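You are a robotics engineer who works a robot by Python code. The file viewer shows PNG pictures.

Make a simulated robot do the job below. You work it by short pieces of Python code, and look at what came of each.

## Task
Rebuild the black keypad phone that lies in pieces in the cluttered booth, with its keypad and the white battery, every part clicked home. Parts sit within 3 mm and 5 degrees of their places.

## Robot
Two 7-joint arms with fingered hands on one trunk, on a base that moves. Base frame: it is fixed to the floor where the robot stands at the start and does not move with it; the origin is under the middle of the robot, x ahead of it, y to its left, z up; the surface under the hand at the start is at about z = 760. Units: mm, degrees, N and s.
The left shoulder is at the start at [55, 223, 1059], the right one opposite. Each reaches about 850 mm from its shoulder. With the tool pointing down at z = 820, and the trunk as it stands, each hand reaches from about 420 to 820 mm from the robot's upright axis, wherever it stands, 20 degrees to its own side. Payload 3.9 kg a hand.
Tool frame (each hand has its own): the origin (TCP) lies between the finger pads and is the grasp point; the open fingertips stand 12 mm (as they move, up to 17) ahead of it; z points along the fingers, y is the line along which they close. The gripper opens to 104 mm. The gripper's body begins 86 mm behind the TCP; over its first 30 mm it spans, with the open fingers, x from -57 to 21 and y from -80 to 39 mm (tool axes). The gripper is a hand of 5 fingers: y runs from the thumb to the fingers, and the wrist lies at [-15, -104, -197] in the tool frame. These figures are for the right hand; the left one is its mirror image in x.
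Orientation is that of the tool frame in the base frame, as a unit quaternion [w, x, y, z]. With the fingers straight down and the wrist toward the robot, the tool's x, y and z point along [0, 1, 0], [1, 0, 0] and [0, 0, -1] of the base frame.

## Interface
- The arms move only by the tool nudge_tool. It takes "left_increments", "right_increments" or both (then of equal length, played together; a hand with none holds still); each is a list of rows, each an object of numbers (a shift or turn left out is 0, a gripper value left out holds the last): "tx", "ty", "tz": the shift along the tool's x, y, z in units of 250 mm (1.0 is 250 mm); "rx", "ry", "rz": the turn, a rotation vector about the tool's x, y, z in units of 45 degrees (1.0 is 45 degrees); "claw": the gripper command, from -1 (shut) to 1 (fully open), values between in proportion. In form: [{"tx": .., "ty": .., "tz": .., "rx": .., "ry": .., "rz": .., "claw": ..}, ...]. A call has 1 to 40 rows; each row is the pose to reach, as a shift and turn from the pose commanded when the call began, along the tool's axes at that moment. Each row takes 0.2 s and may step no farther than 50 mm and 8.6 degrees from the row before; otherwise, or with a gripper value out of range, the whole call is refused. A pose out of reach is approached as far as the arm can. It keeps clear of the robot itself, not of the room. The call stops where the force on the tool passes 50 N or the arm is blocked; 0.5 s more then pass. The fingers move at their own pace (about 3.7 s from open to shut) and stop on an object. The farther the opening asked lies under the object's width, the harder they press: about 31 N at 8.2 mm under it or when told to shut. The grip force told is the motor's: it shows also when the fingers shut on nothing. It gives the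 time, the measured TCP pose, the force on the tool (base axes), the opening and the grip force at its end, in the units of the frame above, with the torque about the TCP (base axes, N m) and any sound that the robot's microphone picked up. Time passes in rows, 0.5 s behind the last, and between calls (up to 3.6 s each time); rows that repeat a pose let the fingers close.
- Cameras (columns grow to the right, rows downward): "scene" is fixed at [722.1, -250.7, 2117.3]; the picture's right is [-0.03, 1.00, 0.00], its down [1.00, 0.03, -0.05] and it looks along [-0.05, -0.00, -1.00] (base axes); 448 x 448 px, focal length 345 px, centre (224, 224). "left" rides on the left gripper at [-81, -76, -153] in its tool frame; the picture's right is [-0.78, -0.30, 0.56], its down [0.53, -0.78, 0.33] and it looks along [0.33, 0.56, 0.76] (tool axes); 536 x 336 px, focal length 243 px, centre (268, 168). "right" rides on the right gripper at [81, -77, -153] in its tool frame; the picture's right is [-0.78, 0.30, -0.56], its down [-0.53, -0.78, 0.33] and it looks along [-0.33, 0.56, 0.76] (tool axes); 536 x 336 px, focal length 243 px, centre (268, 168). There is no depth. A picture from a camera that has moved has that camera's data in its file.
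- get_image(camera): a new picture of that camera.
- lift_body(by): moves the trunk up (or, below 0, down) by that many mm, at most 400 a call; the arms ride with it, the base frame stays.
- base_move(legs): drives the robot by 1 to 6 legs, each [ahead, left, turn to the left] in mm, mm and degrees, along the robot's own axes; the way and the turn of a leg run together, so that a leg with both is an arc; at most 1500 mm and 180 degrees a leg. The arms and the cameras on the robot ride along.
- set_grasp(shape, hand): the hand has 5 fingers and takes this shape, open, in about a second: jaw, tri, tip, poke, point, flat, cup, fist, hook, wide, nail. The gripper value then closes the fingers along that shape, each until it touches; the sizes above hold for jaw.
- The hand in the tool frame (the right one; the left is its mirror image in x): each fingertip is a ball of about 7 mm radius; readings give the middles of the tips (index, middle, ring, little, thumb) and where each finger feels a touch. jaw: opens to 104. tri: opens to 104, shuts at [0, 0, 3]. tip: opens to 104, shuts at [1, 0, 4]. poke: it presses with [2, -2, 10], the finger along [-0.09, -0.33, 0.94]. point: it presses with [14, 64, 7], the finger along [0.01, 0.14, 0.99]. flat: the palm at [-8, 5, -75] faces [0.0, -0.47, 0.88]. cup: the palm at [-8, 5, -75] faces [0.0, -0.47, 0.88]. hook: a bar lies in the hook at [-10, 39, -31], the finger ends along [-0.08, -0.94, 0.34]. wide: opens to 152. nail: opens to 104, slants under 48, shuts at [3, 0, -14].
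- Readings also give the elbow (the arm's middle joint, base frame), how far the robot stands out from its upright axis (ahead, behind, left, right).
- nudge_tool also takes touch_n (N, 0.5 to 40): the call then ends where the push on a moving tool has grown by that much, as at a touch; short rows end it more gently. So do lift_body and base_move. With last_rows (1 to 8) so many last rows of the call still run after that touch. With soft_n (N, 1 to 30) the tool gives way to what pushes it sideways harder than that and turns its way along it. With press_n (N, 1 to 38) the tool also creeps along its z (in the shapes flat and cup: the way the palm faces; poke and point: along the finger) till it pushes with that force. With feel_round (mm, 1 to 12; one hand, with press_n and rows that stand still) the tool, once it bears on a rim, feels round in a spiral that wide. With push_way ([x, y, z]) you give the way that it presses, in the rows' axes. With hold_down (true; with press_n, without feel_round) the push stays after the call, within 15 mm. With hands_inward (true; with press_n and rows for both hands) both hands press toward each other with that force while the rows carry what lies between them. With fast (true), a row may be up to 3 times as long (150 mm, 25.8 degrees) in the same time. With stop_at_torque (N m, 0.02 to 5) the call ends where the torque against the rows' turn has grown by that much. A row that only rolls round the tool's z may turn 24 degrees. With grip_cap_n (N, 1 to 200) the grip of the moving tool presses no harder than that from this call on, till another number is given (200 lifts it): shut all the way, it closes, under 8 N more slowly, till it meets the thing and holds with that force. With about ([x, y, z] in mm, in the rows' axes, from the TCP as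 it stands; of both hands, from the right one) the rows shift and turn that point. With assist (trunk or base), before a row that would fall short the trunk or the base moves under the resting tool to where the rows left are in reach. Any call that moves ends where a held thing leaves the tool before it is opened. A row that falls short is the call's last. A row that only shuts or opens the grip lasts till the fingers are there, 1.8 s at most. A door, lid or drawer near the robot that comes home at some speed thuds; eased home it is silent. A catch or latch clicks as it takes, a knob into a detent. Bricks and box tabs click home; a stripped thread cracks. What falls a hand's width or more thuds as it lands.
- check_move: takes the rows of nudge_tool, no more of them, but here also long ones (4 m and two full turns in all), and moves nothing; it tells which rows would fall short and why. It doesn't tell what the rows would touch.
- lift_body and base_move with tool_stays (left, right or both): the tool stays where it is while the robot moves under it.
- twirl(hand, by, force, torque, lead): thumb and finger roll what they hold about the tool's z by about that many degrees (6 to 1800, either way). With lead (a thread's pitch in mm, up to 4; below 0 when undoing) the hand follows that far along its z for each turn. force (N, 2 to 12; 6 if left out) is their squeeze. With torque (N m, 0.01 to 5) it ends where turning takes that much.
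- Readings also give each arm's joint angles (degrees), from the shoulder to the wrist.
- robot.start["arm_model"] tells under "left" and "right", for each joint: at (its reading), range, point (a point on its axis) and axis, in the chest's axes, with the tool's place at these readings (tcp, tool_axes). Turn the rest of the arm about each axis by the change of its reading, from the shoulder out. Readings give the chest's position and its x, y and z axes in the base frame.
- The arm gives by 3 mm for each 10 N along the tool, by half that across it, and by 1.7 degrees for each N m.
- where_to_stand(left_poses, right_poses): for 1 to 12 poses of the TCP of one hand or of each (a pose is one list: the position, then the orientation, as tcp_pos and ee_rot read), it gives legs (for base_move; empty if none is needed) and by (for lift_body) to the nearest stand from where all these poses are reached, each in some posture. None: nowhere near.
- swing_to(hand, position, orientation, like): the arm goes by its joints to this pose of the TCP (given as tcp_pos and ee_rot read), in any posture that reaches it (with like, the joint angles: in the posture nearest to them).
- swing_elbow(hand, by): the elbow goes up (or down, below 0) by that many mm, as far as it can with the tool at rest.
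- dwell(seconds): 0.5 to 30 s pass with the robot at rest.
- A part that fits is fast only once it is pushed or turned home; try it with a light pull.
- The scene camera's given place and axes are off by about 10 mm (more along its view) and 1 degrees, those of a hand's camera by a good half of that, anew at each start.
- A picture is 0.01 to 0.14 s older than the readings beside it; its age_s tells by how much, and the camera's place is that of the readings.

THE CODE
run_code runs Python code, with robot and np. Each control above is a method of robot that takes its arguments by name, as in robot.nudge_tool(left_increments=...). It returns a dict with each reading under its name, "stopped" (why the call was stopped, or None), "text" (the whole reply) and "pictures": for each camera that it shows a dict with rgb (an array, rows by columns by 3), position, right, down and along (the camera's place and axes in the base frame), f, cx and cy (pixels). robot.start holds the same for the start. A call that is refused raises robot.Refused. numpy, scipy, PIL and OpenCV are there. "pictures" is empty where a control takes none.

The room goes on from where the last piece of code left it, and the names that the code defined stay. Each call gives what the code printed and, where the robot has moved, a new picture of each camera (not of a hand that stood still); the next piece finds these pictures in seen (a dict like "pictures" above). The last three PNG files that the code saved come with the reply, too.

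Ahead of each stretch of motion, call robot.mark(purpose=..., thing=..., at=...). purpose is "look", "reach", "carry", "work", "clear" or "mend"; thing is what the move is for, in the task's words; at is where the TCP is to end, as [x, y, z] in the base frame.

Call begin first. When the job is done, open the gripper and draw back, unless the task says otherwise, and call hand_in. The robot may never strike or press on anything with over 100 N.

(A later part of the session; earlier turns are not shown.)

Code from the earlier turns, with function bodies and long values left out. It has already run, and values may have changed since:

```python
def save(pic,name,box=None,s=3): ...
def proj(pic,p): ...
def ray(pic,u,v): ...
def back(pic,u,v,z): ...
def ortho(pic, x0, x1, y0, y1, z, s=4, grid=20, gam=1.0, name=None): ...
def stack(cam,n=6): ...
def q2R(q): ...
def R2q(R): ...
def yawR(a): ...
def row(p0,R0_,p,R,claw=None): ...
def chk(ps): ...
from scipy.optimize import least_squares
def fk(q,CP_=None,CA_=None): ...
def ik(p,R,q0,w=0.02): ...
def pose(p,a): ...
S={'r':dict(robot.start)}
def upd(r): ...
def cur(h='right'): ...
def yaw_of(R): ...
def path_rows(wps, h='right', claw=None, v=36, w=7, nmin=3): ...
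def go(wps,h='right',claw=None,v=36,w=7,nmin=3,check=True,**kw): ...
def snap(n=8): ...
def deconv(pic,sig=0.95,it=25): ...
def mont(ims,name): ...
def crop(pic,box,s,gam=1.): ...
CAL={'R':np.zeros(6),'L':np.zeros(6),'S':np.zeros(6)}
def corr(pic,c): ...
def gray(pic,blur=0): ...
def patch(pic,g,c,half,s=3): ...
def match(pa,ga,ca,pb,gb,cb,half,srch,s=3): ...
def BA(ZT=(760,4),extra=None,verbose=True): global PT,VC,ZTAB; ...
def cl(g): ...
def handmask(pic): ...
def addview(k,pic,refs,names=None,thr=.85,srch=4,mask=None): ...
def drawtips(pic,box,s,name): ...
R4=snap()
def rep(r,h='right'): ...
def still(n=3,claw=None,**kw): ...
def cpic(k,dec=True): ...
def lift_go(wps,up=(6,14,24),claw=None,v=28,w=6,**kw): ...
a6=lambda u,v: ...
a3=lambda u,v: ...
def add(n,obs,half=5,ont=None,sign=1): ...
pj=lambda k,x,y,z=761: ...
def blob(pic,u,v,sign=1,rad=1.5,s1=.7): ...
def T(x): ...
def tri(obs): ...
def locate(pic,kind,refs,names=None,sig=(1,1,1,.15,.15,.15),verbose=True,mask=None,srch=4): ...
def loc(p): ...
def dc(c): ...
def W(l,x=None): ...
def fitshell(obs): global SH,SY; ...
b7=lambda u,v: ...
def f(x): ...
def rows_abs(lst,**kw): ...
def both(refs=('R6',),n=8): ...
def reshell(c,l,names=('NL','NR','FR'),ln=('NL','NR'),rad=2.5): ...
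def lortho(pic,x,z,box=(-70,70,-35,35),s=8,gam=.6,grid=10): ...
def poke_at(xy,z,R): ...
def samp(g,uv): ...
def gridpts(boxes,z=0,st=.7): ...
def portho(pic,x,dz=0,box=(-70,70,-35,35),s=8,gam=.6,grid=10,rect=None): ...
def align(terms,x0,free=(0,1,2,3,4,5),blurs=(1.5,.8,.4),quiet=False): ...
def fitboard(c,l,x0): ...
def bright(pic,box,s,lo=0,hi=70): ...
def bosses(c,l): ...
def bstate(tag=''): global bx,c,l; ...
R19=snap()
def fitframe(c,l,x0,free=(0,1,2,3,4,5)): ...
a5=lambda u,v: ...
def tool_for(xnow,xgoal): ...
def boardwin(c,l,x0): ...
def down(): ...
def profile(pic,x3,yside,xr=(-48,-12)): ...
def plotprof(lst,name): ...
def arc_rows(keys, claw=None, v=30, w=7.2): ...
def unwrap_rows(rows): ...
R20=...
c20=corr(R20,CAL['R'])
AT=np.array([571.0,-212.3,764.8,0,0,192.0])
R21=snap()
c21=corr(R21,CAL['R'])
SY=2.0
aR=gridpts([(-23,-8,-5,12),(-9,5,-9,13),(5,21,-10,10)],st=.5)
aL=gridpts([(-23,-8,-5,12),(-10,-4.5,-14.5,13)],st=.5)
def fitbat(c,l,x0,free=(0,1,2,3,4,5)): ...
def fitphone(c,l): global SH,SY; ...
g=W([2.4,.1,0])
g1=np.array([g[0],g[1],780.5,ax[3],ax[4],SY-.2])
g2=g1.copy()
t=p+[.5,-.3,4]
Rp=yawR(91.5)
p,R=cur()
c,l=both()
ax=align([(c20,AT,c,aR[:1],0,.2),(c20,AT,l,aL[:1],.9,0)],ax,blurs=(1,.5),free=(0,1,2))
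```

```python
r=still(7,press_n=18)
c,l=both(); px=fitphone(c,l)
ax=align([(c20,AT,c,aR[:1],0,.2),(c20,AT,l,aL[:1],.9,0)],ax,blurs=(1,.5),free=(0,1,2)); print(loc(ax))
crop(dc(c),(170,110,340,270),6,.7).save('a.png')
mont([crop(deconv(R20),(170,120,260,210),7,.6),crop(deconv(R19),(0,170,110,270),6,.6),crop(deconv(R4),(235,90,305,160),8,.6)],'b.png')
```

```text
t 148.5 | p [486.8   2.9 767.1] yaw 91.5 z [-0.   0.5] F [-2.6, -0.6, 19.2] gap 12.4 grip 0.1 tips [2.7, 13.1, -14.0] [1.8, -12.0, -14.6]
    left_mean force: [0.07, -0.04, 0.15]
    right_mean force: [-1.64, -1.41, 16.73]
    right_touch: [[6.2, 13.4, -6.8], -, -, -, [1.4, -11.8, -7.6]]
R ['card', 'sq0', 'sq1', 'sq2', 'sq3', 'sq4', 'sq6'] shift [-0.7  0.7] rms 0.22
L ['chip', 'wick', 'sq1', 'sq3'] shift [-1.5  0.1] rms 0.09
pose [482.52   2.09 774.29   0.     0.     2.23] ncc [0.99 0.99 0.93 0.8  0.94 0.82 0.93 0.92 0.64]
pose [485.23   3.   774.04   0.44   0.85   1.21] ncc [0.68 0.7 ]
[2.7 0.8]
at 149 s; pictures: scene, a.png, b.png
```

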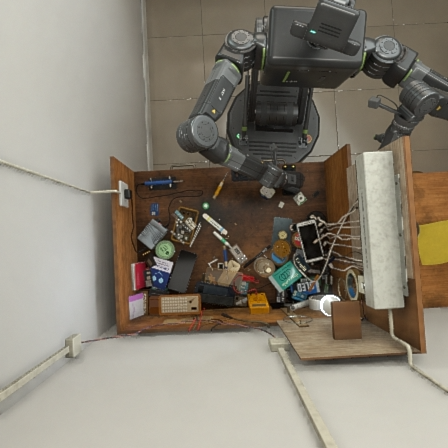

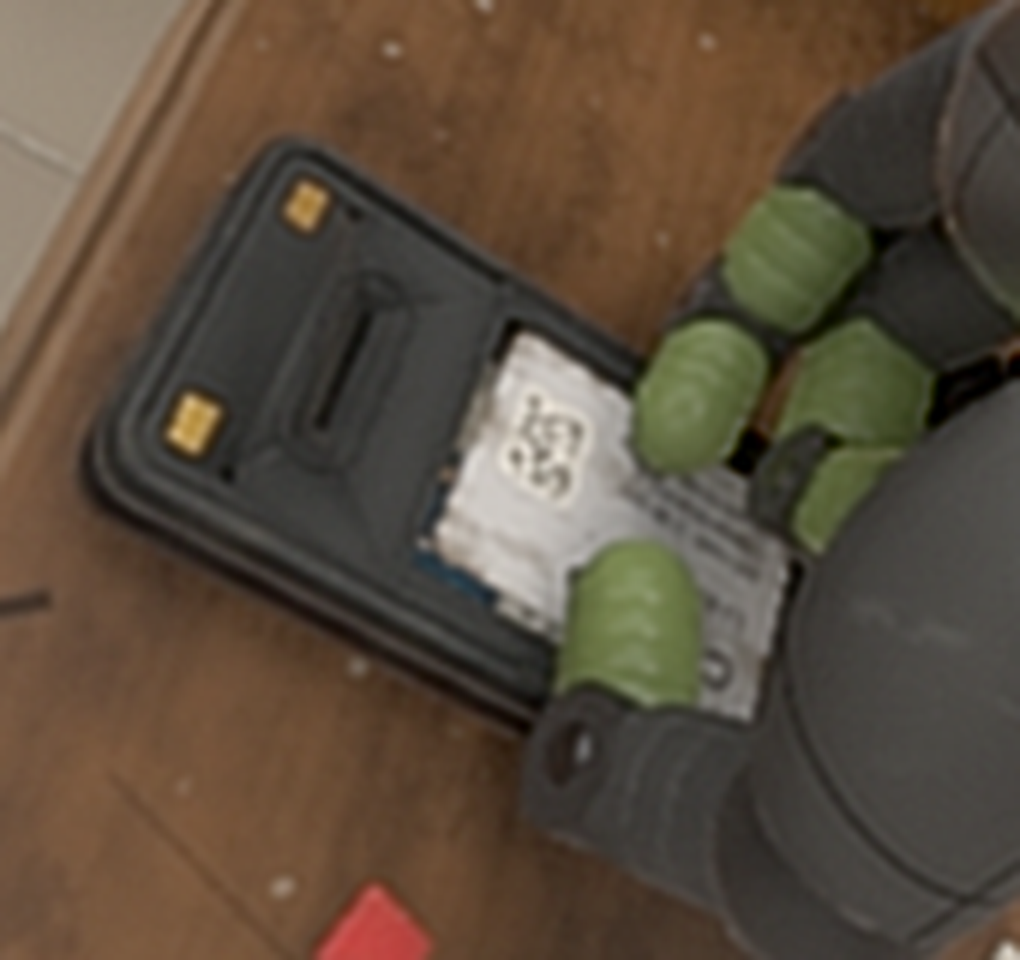

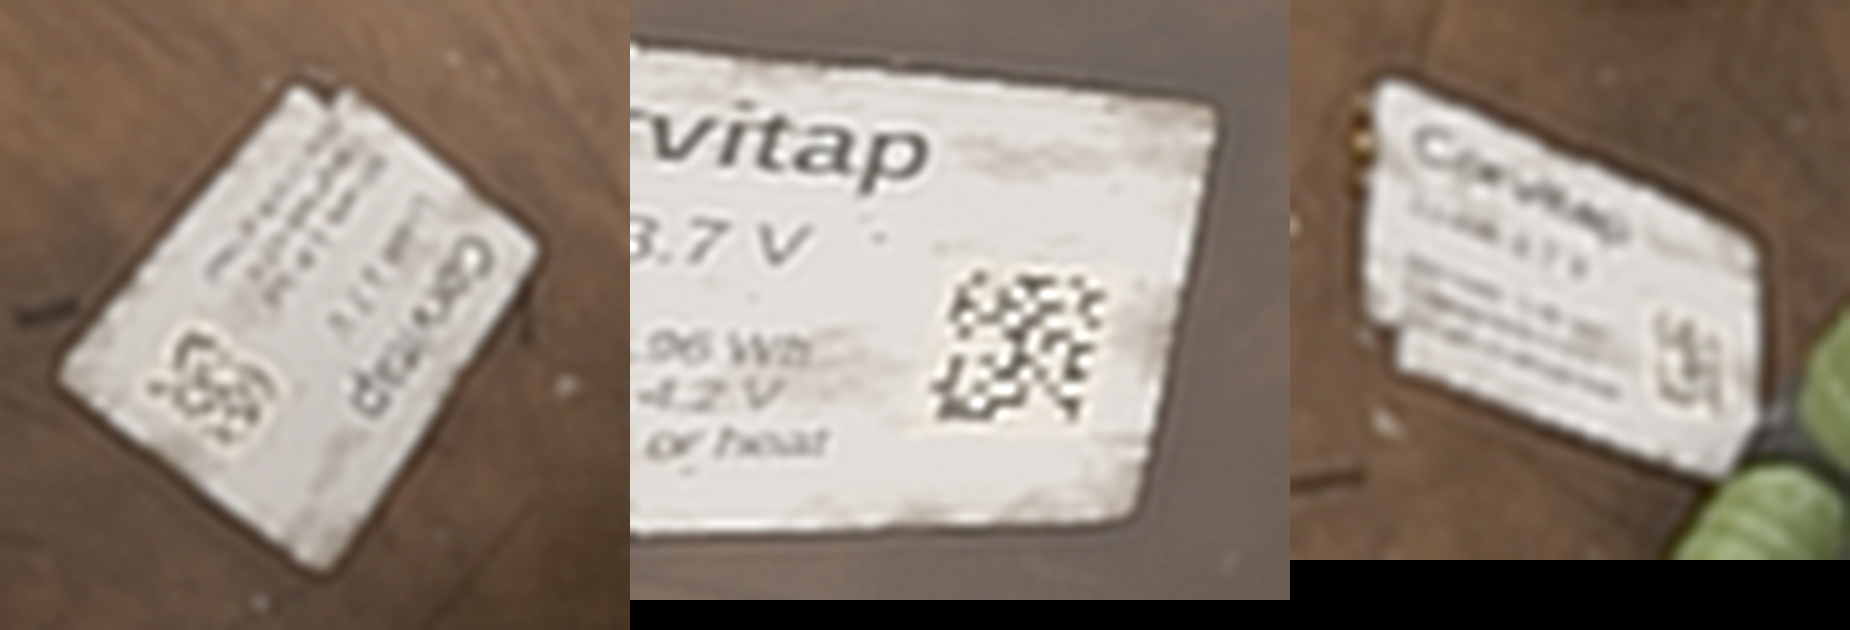

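```python
robot.mark(purpose='clear',thing='white battery',at=[487,3,774])
p,R=cur()
r=rows_abs([(p+[0,0,z],None,None) for z in(1.3,2.6,3.9,5.2,6.5,7.8,9.5,12,15)])
c,l=both(); px=fitphone(c,l); ax=align([(c20,AT,c,aR[:1],0,.2),(c20,AT,l,aL,.9,0)],ax,blurs=(1,.5),free=(0,1,2)); print(loc(ax))
CT=np.array([465.5,-166,762,0,0,96.4])
mont([portho(k,CT,box=(-70,70,-35,45),s=6,gam=.55) for k in (cpic('R2'),cpic('R3'),cpic('R4'),cpic('R1'))],'a.png')
mont([portho(k,CT,box=(-70,70,-35,45),s=6,gam=.55) for k in (cpic('L1'),cpic('R0'),dc(c20),dc(c21))],'b.png')
mont([bright(R4,(70,0,230,140),5.5,0,90),bright(R21,(295,255,375,336),9,0,90)],'c.png')
```

```text
t 150.9 | p [487.    2.6 774.1] yaw 91.6 z [-0.1 -0. ] F [-0.4, -0.5, 0.3] gap 14.7 grip 0.1 tips [2.8, 15.6, -12.0] [2.4, -14.3, -14.7]
R ['card', 'sq1', 'sq2', 'sq3', 'sq4', 'sq6'] shift [0.2 0.2] rms 0.25
L ['chip', 'wick', 'sq1', 'sq3'] shift [-0.3 -0.1] rms 0.13
pose [483.24   5.73 774.36   0.     0.     2.43] ncc [0.99 0.99 0.91 0.75 0.94 0.82 0.91 0.94 0.76]
pose [485.89   6.26 774.44   0.44   0.85   1.21] ncc [0.75 0.69 0.57]
[2.7 0.4]
at 151 s; pictures: scene, right, a.png, b.png, c.png
```

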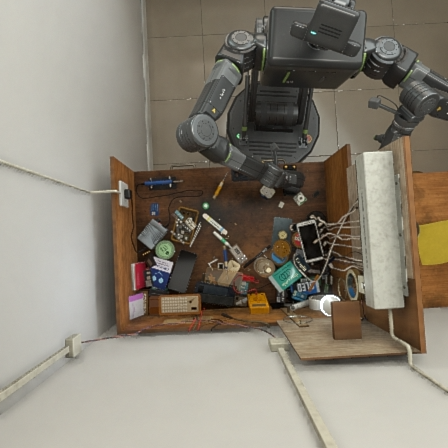

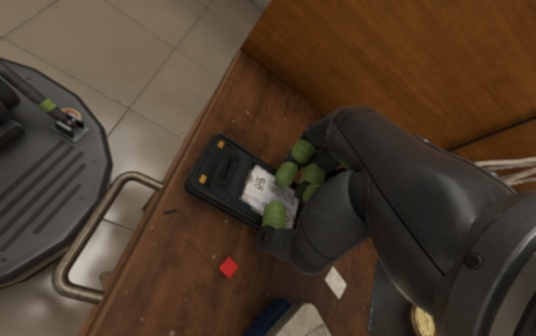

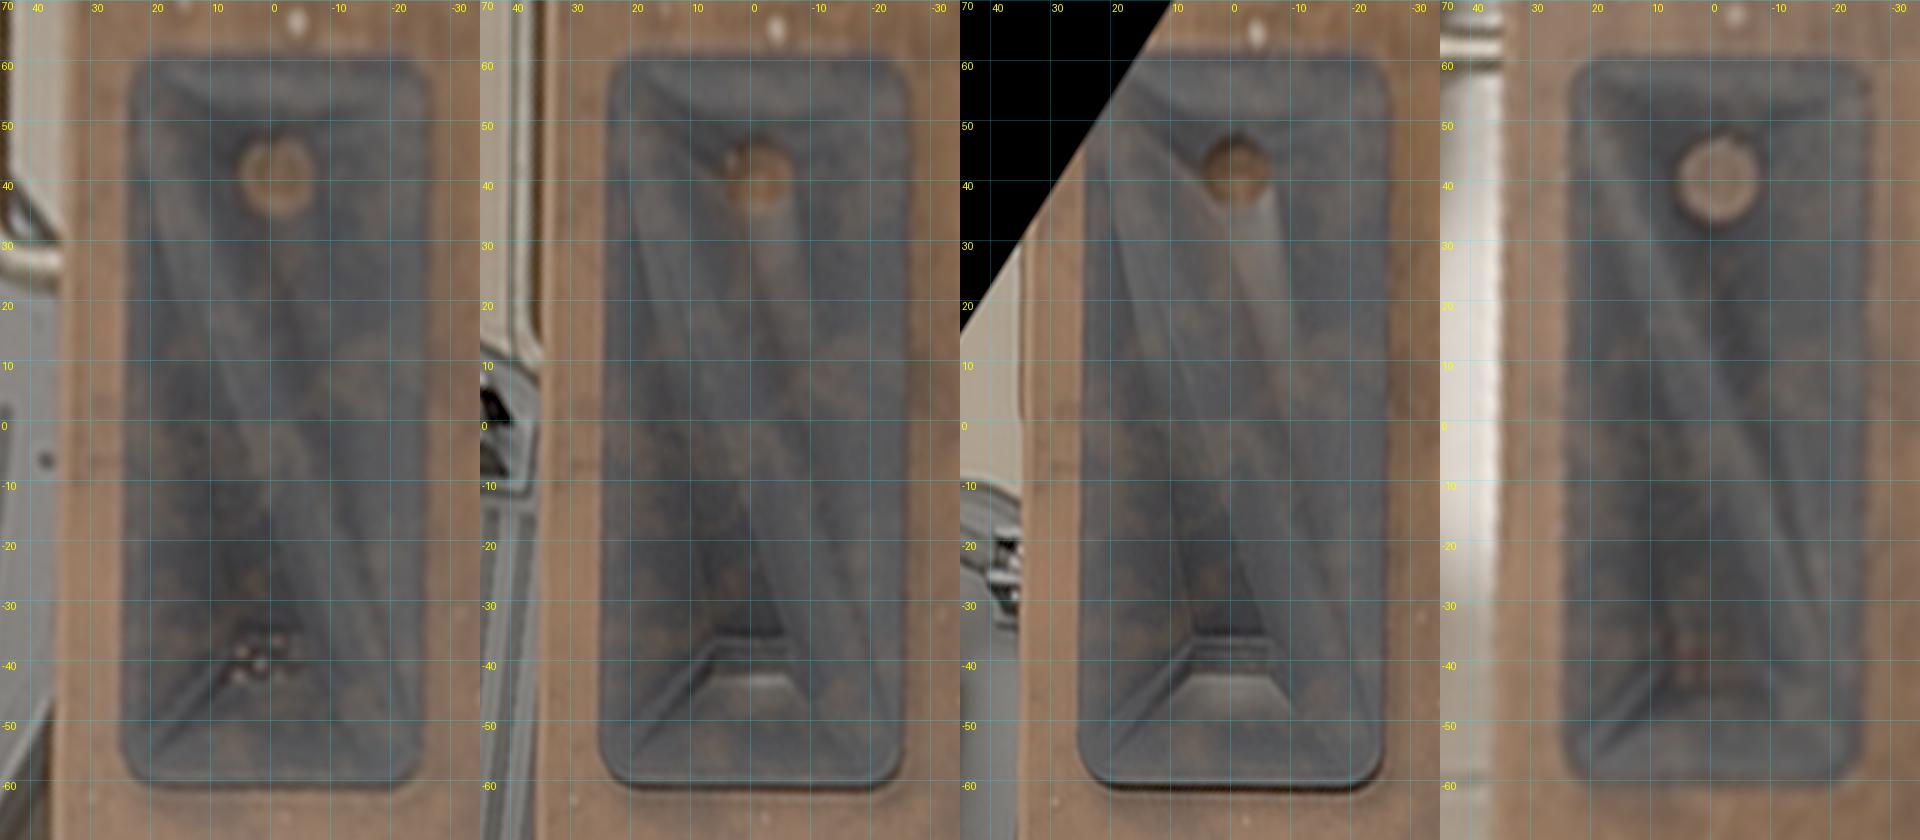

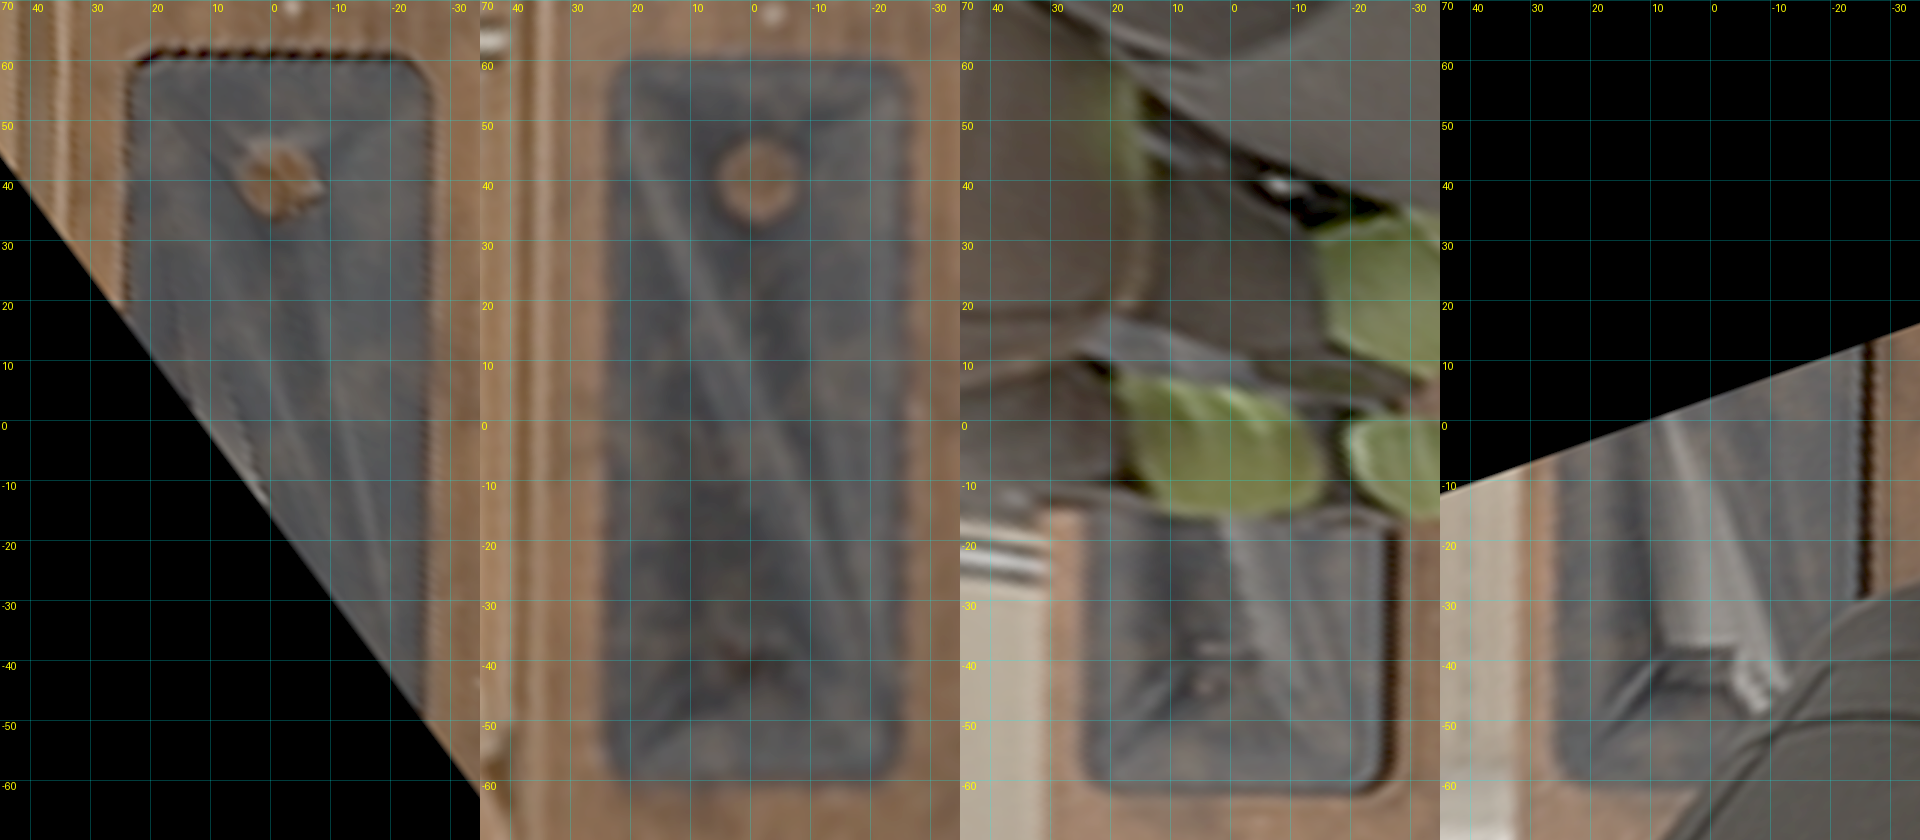

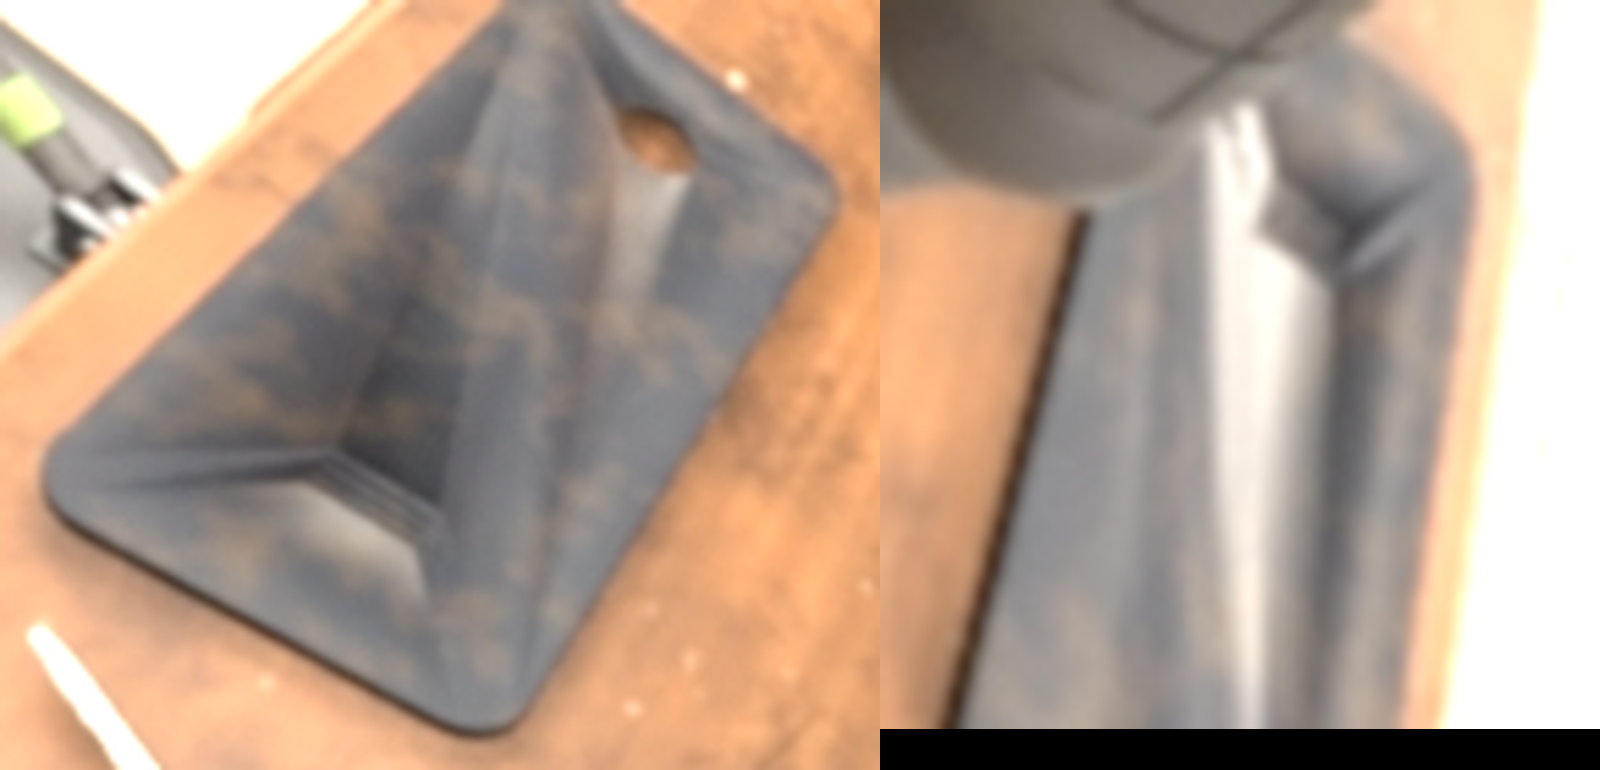

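```python
CT=np.array([465.9,-165.8,762,0,0,95.7])
robot.mark(purpose='reach',thing='phone back cover',at=[466,-166,755])
p,R=cur()
rows=arc_rows([(p+[0,-2,14],96),((478,-50,803),125),((468,-140,800),172),((466.3,-166.5,772),185.7)],claw=cl(50))
rows[0].pop('claw')
t=robot.check_move(right_increments=rows)['text']; print(len(rows),t.split('\n')[0])
if t.startswith('every'):
    r=upd(robot.nudge_tool(right_increments=rows)); rep(r)
    R23=snap(); drawtips(R23,(130,60,400,320),4.5,'a.png'); c23=corr(R23,CAL['R'])
    L10,_=stack('left',4); l10=locate(L10,'L',['L3','L2'])
    mont([portho(dc(c23),CT,box=(-70,70,-45,45),s=7,gam=.55),portho(l10,px,s=7,gam=.55)],'b.png')
```

```text
15 every row is in reach
t 154.6 | p [ 465.3 -167.5  771.2] yaw -174.3 z [-0.1  0.1] F [0.2, -0.8, 0.2] gap 50.0 grip 0.1 tips [1.1, 32.1, -12.2] [-1.0, -33.7, -12.8]
L ['card', 'chip', 'speck', 'wick', 'sq1', 'sq3'] shift [-0.3 -0.2] rms 0.14
at 155 s; pictures: scene, right, a.png, b.png
```

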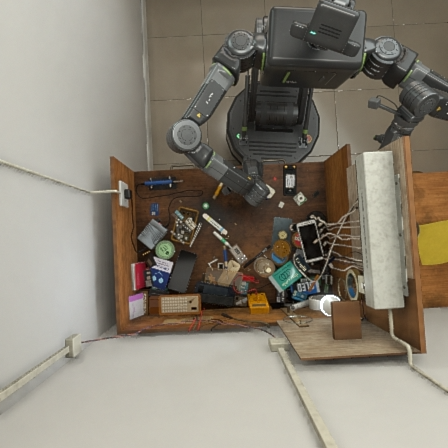

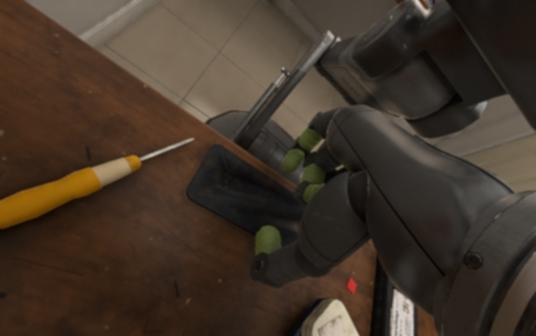

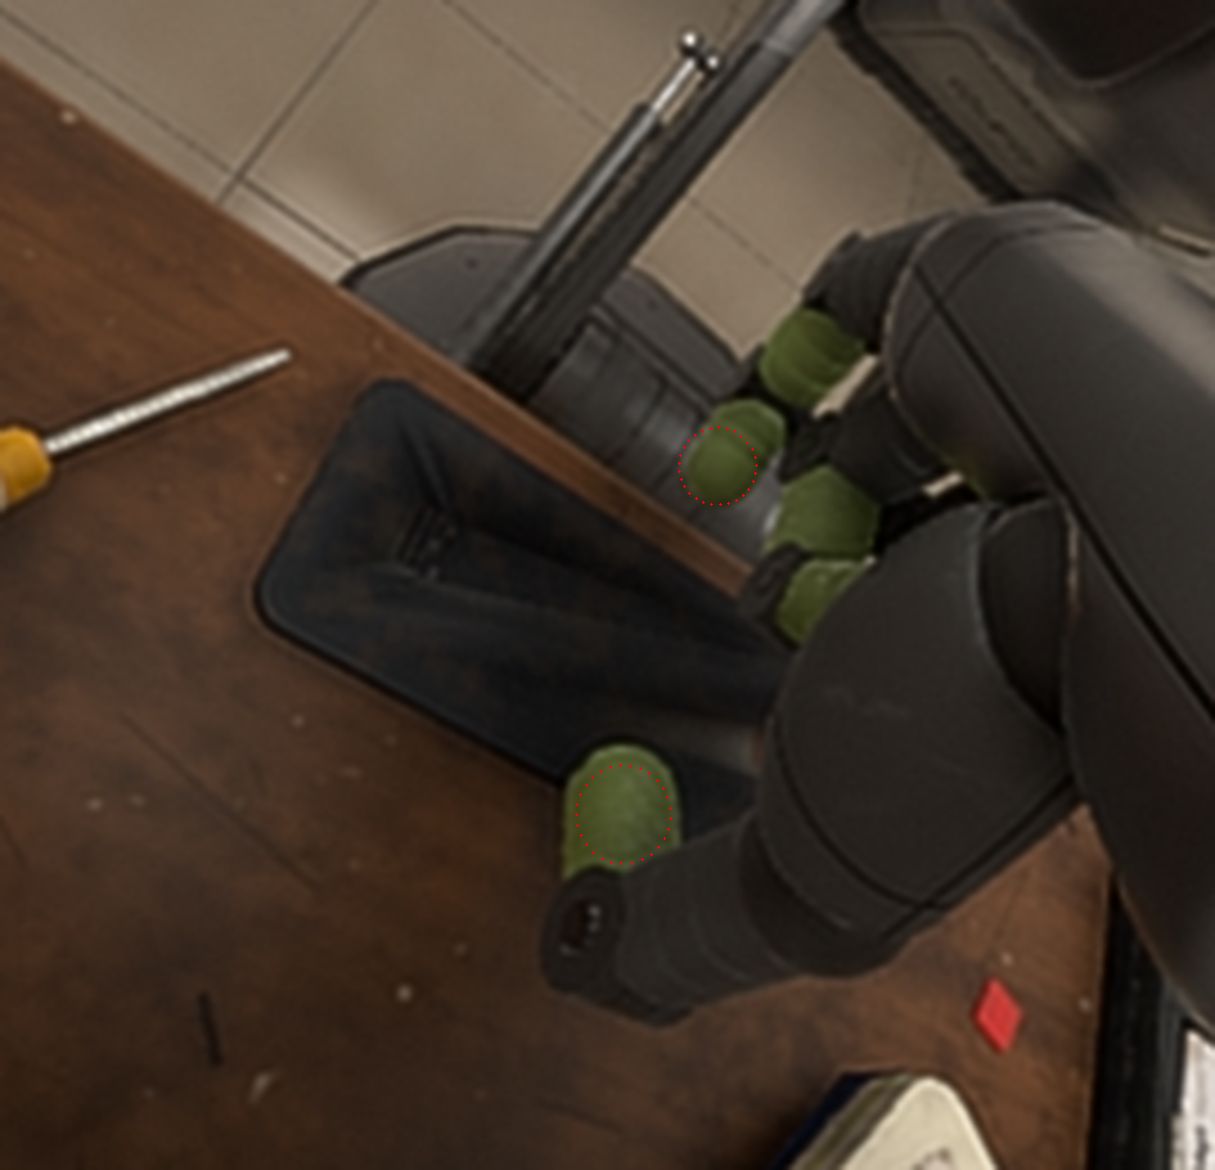

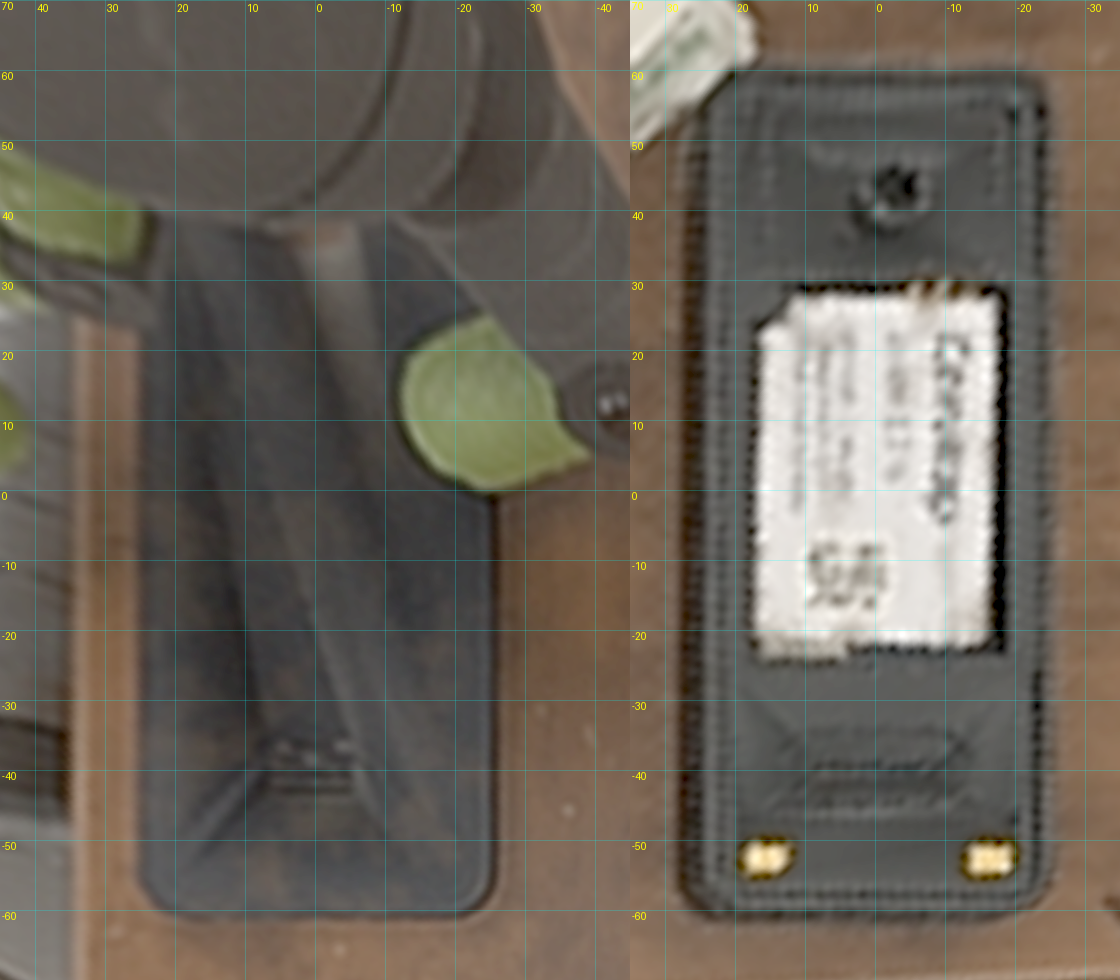

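```python
p,R=cur(); Rg=yawR(185.7)
r=go([((p[0]+.5,p[1]-.3,750.5),Rg)],v=5,touch_n=2)
if cur()[0][2]<757:
    r=still(3,press_n=3)
    r=still(4,claw=-1,press_n=3,grip_cap_n=5)
R24=snap(); drawtips(R24,(170,110,350,290),6,'a.png')
```

```text
t 156.5 | p [ 465.  -167.3  756.1] yaw -174.3 z [-0.1  0.1] F [-0.8, 0.0, 1.1] gap 49.9 grip 0.0 tips [1.1, 32.1, -12.2] [0.4, -32.9, -12.8]
    right_touch: [[4.2, 29.1, -3.6], -, -, -, -]
    stopped in row 7 (right hand): the force on the tool changed by as much as was asked; the commanded pose now lies on the row's line, as far along as the tool got
t 157.5 | p [ 465.5 -167.1  755.7] yaw -174.3 z [-0.1  0.1] F [-1.1, 0.5, 3.5] gap 49.4 grip 0.0 tips [1.2, 32.1, -13.1] [-0.6, -32.5, -12.8]
    left_mean force: [-0.13, -0.01, -0.18]
    right_mean force: [-0.41, -0.3, 2.75]
    right_touch: [[3.9, 29.4, -5.0], -, -, -, [-2.6, -28.2, -5.2]]
t 159.7 | p [ 466.4 -166.7  753.6] yaw -174.3 z [-0.1  0.1] F [0.5, -1.6, 2.3] gap 43.7 grip 4.6 tips [1.3, 30.5, -12.9] [0.0, -29.7, -13.8]
    left_mean force: [0.1, 0.09, 0.06]
    right_mean force: [0.56, -0.06, 2.76]
    right_touch: [[-1.1, 25.9, -7.7], -, -, -, [-1.8, -25.1, -7.3]]
at 160 s; pictures: scene, right, a.png
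```

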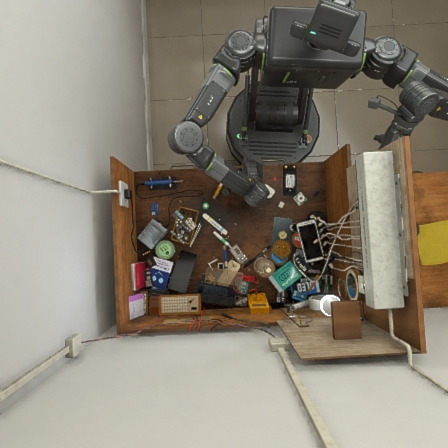

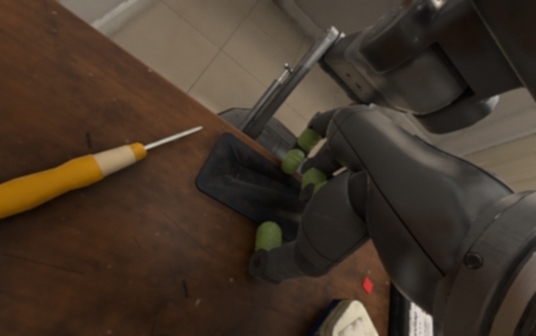

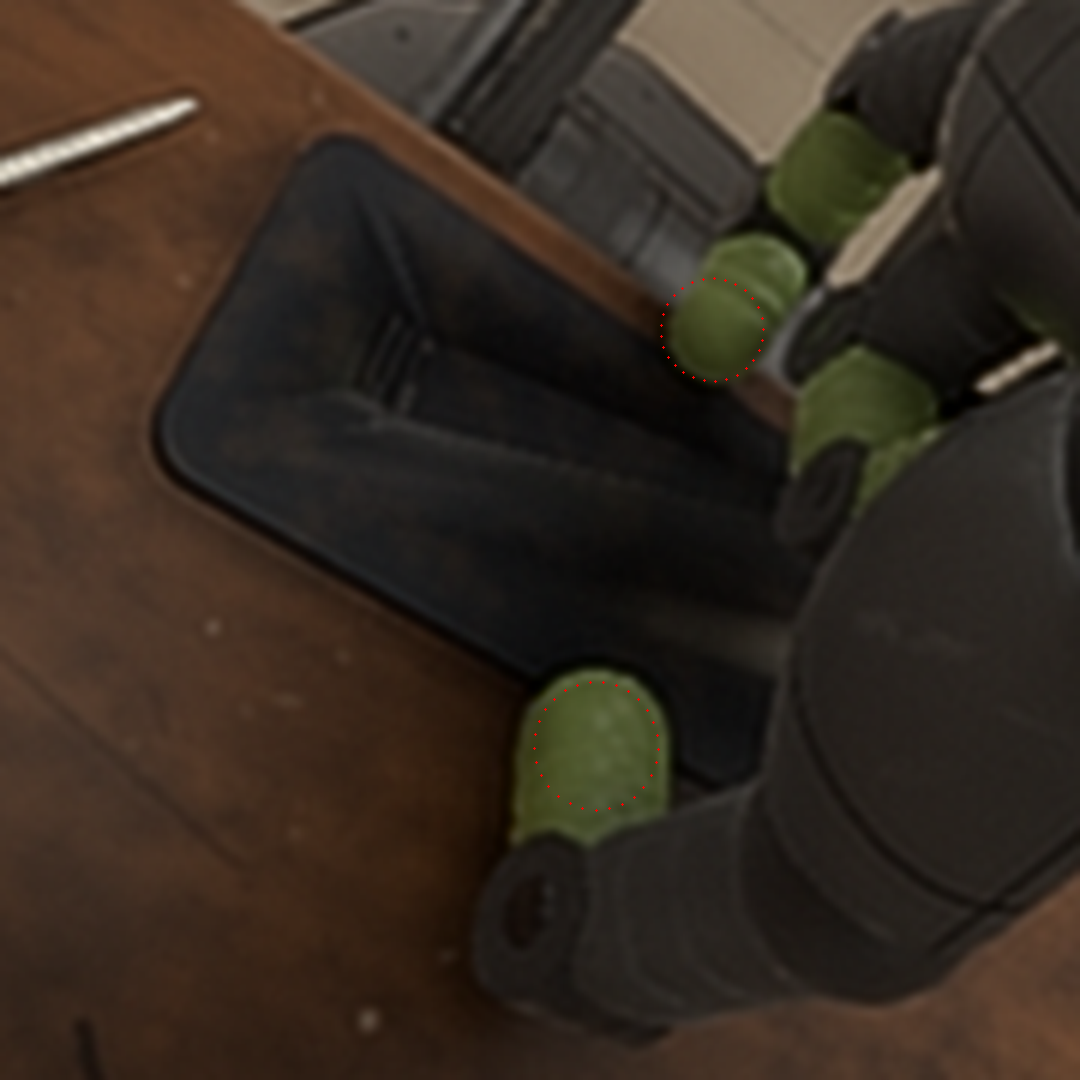

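```python
robot.mark(purpose='carry',thing='phone back cover',at=[482.5,5.5,769])
p,R=cur()
lift=[row(p,R,p+[0,0,z],R) for z in(4,11,19)]
keep=list(S['r']['right_tcp_pos']); S['r']['right_tcp_pos']=list(p+[0,0,19])
rows=arc_rows([((478,-160,803),178),((494,-110,813),145),((494,-35,813),108),((482.5,5.5,789),92.4)],v=16,w=6); S['r']['right_tcp_pos']=keep
o=R.T@[0,0,19/250]
for m in rows: m['tx']+=o[0]; m['ty']+=o[1]; m['tz']+=o[2]
rows=lift+rows; t=robot.check_move(right_increments=rows)['text']; print(len(rows),t.split('\n')[0])
if t.startswith('every'):
    r=upd(robot.nudge_tool(right_increments=rows)); rep(r); print(r['right_joint angles'])
    c,l=both(); crop(dc(c),(150,90,400,320),5,.55).save('a.png'); crop(l,(400,80,536,200),8,.5).save('b.png')
```

```text
21 every row is in reach
t 164.4 | p [481.6   4.3 787.1] yaw 92.4 z [ 0.2 -0.2] F [0.1, 0.4, 0.6] gap 43.7 grip 4.5 tips [1.3, 30.5, -12.9] [0.0, -29.7, -13.8]
    right_touch: [[-2.9, 25.6, -7.3], -, -, -, [-1.8, -24.8, -7.2]]
[119.1, 23.8, -129.2, 110.4, -56.8, 21.4, 145.0]
R ['card', 'sq0', 'sq1', 'sq2', 'sq4', 'sq6'] shift [-1.   0.2] rms 0.25
L ['wick', 'sq1', 'sq3'] shift [-0.5 -0.2] rms 0.09
at 164 s; pictures: scene, right, a.png, b.png
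```

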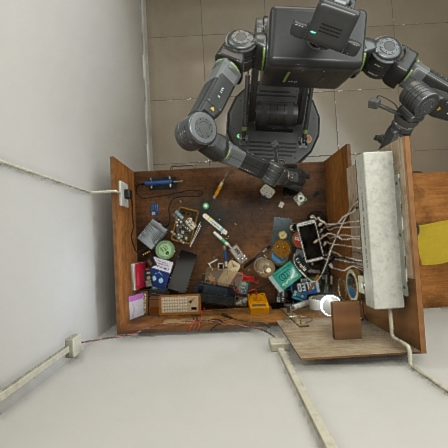

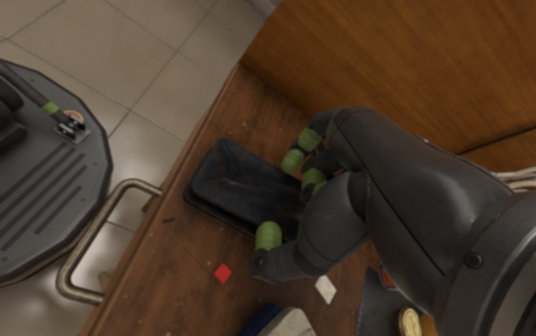

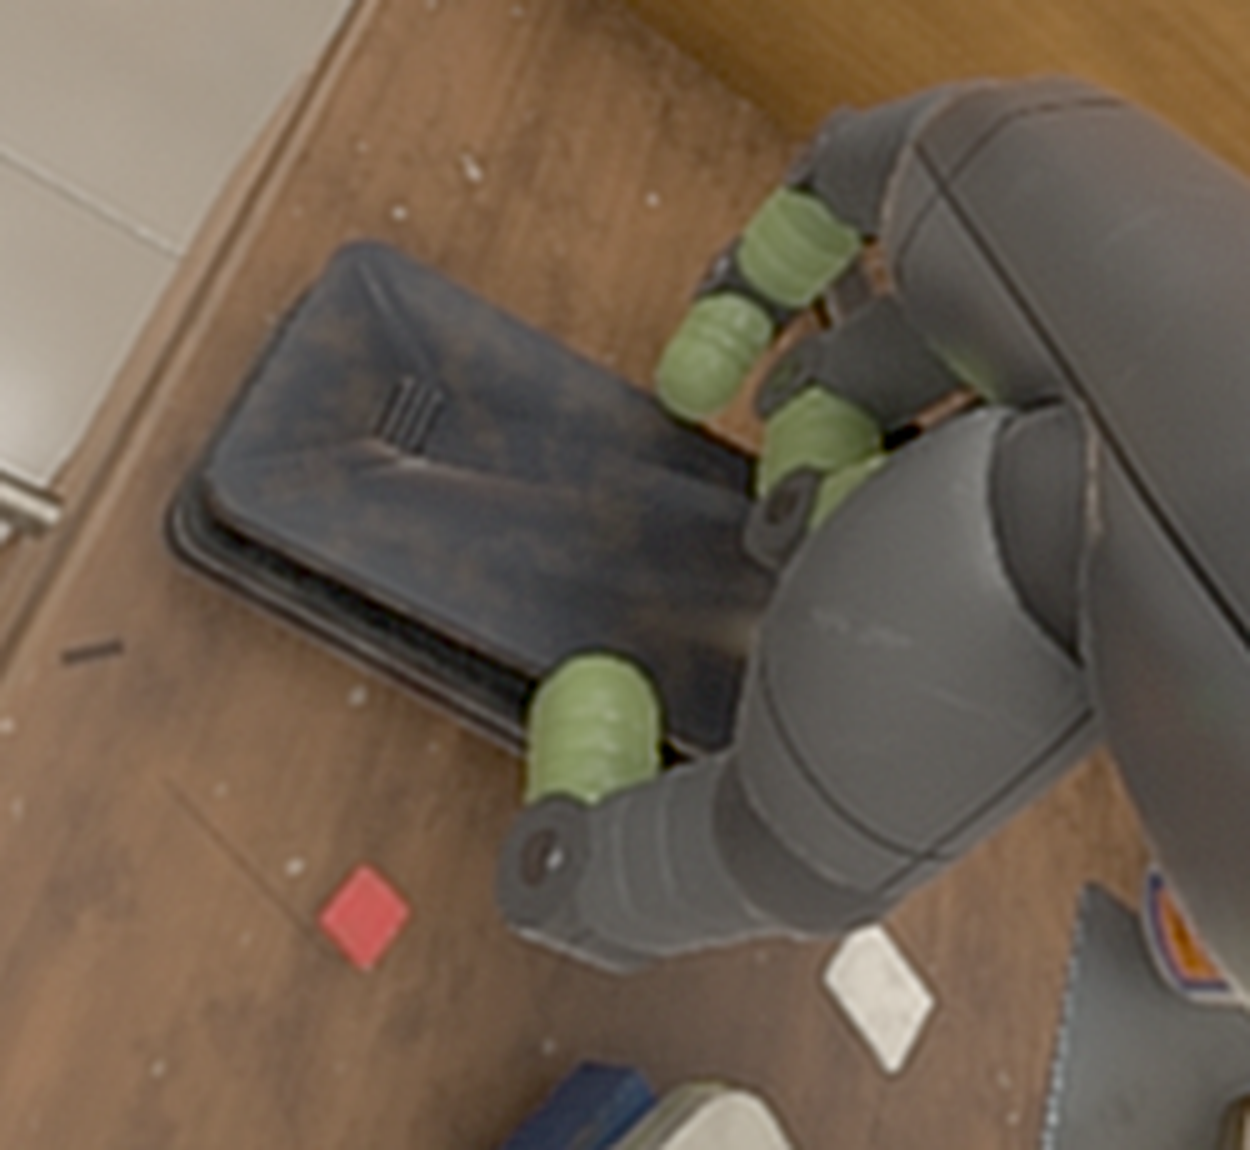

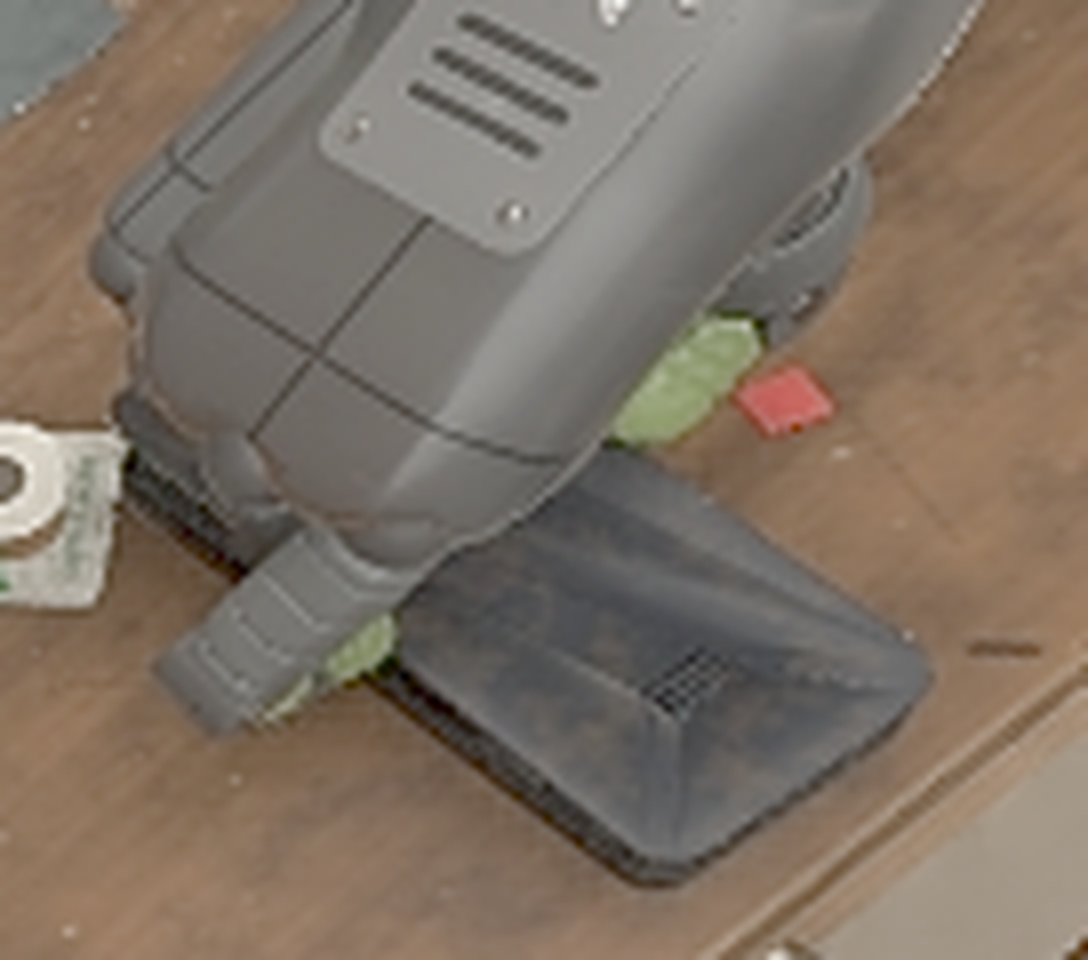

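```python
def sdf(pts,hx=60.4,hy=25.1,rr=7.):
    q=np.abs(pts)-[hx-rr,hy-rr]; return np.linalg.norm(np.maximum(q,0),axis=1)+np.minimum(q.max(1),0)-rr
def toplane(pic,uvs,x):
    R,t=T(x); n=R[:,2]; o=[]
    for u in uvs:
        d=ray(pic,*u); s=((t-pic['position'])@n)/(d@n); o.append((R.T@(pic['position']+s*d-t))[:2])
    return np.array(o)
eR=[a5(*u) for u in [(420,262),(500,308),(580,355),(640,391),(730,443),(360,238),(335,255),(260,380),(215,455),(260,537),(400,607),(520,668)]]
eL=[a3(*u) for u in [(680,482),(780,556),(880,631),(935,675),(850,752),(750,823),(660,862),(420,678),(520,757),(610,830),(125,428),(190,482),(112,408)]]
s=least_squares(lambda x:np.r_[sdf(toplane(c,eR,x)),sdf(toplane(l,eL,x))],[483,5,795,0,-5,2.4]); vx=s.x
print(np.round(vx,2),np.round(s.fun,1),loc(vx),vx[5]-SY)
print('grille',toplane(c,[a5(410,416)],vx),toplane(l,[a3(686,683)],vx))
rc=(-60.4,60.4,-25.1,25.1)
mont([portho(dc(c),vx,s=7,gam=.5,rect=rc),portho(l,vx,s=7,gam=.5,rect=rc),portho(dc(c23),CT+[-.4,-.3,0,0,0,0],s=7,gam=.5,rect=rc)],'a.png')
```

```text
[481.6   5.4 794.1   2.4  -8.9   1.2] [ 0.3  0.3  0.2 -0.1 -0.1  0.3 -0.4 -0.3 -0.3  0.7  0.5  0.5  0.6  0.3 -0.2  1.   0.1  0.4  0.7  0.8  0.4  0.3 -0.2 -0.2  1. ] [-1.7 -0.2] -1.179123826296889
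grille [[-38.9   0.9]] [[-38.4  -0.4]]
at 164 s; pictures: a.png
```

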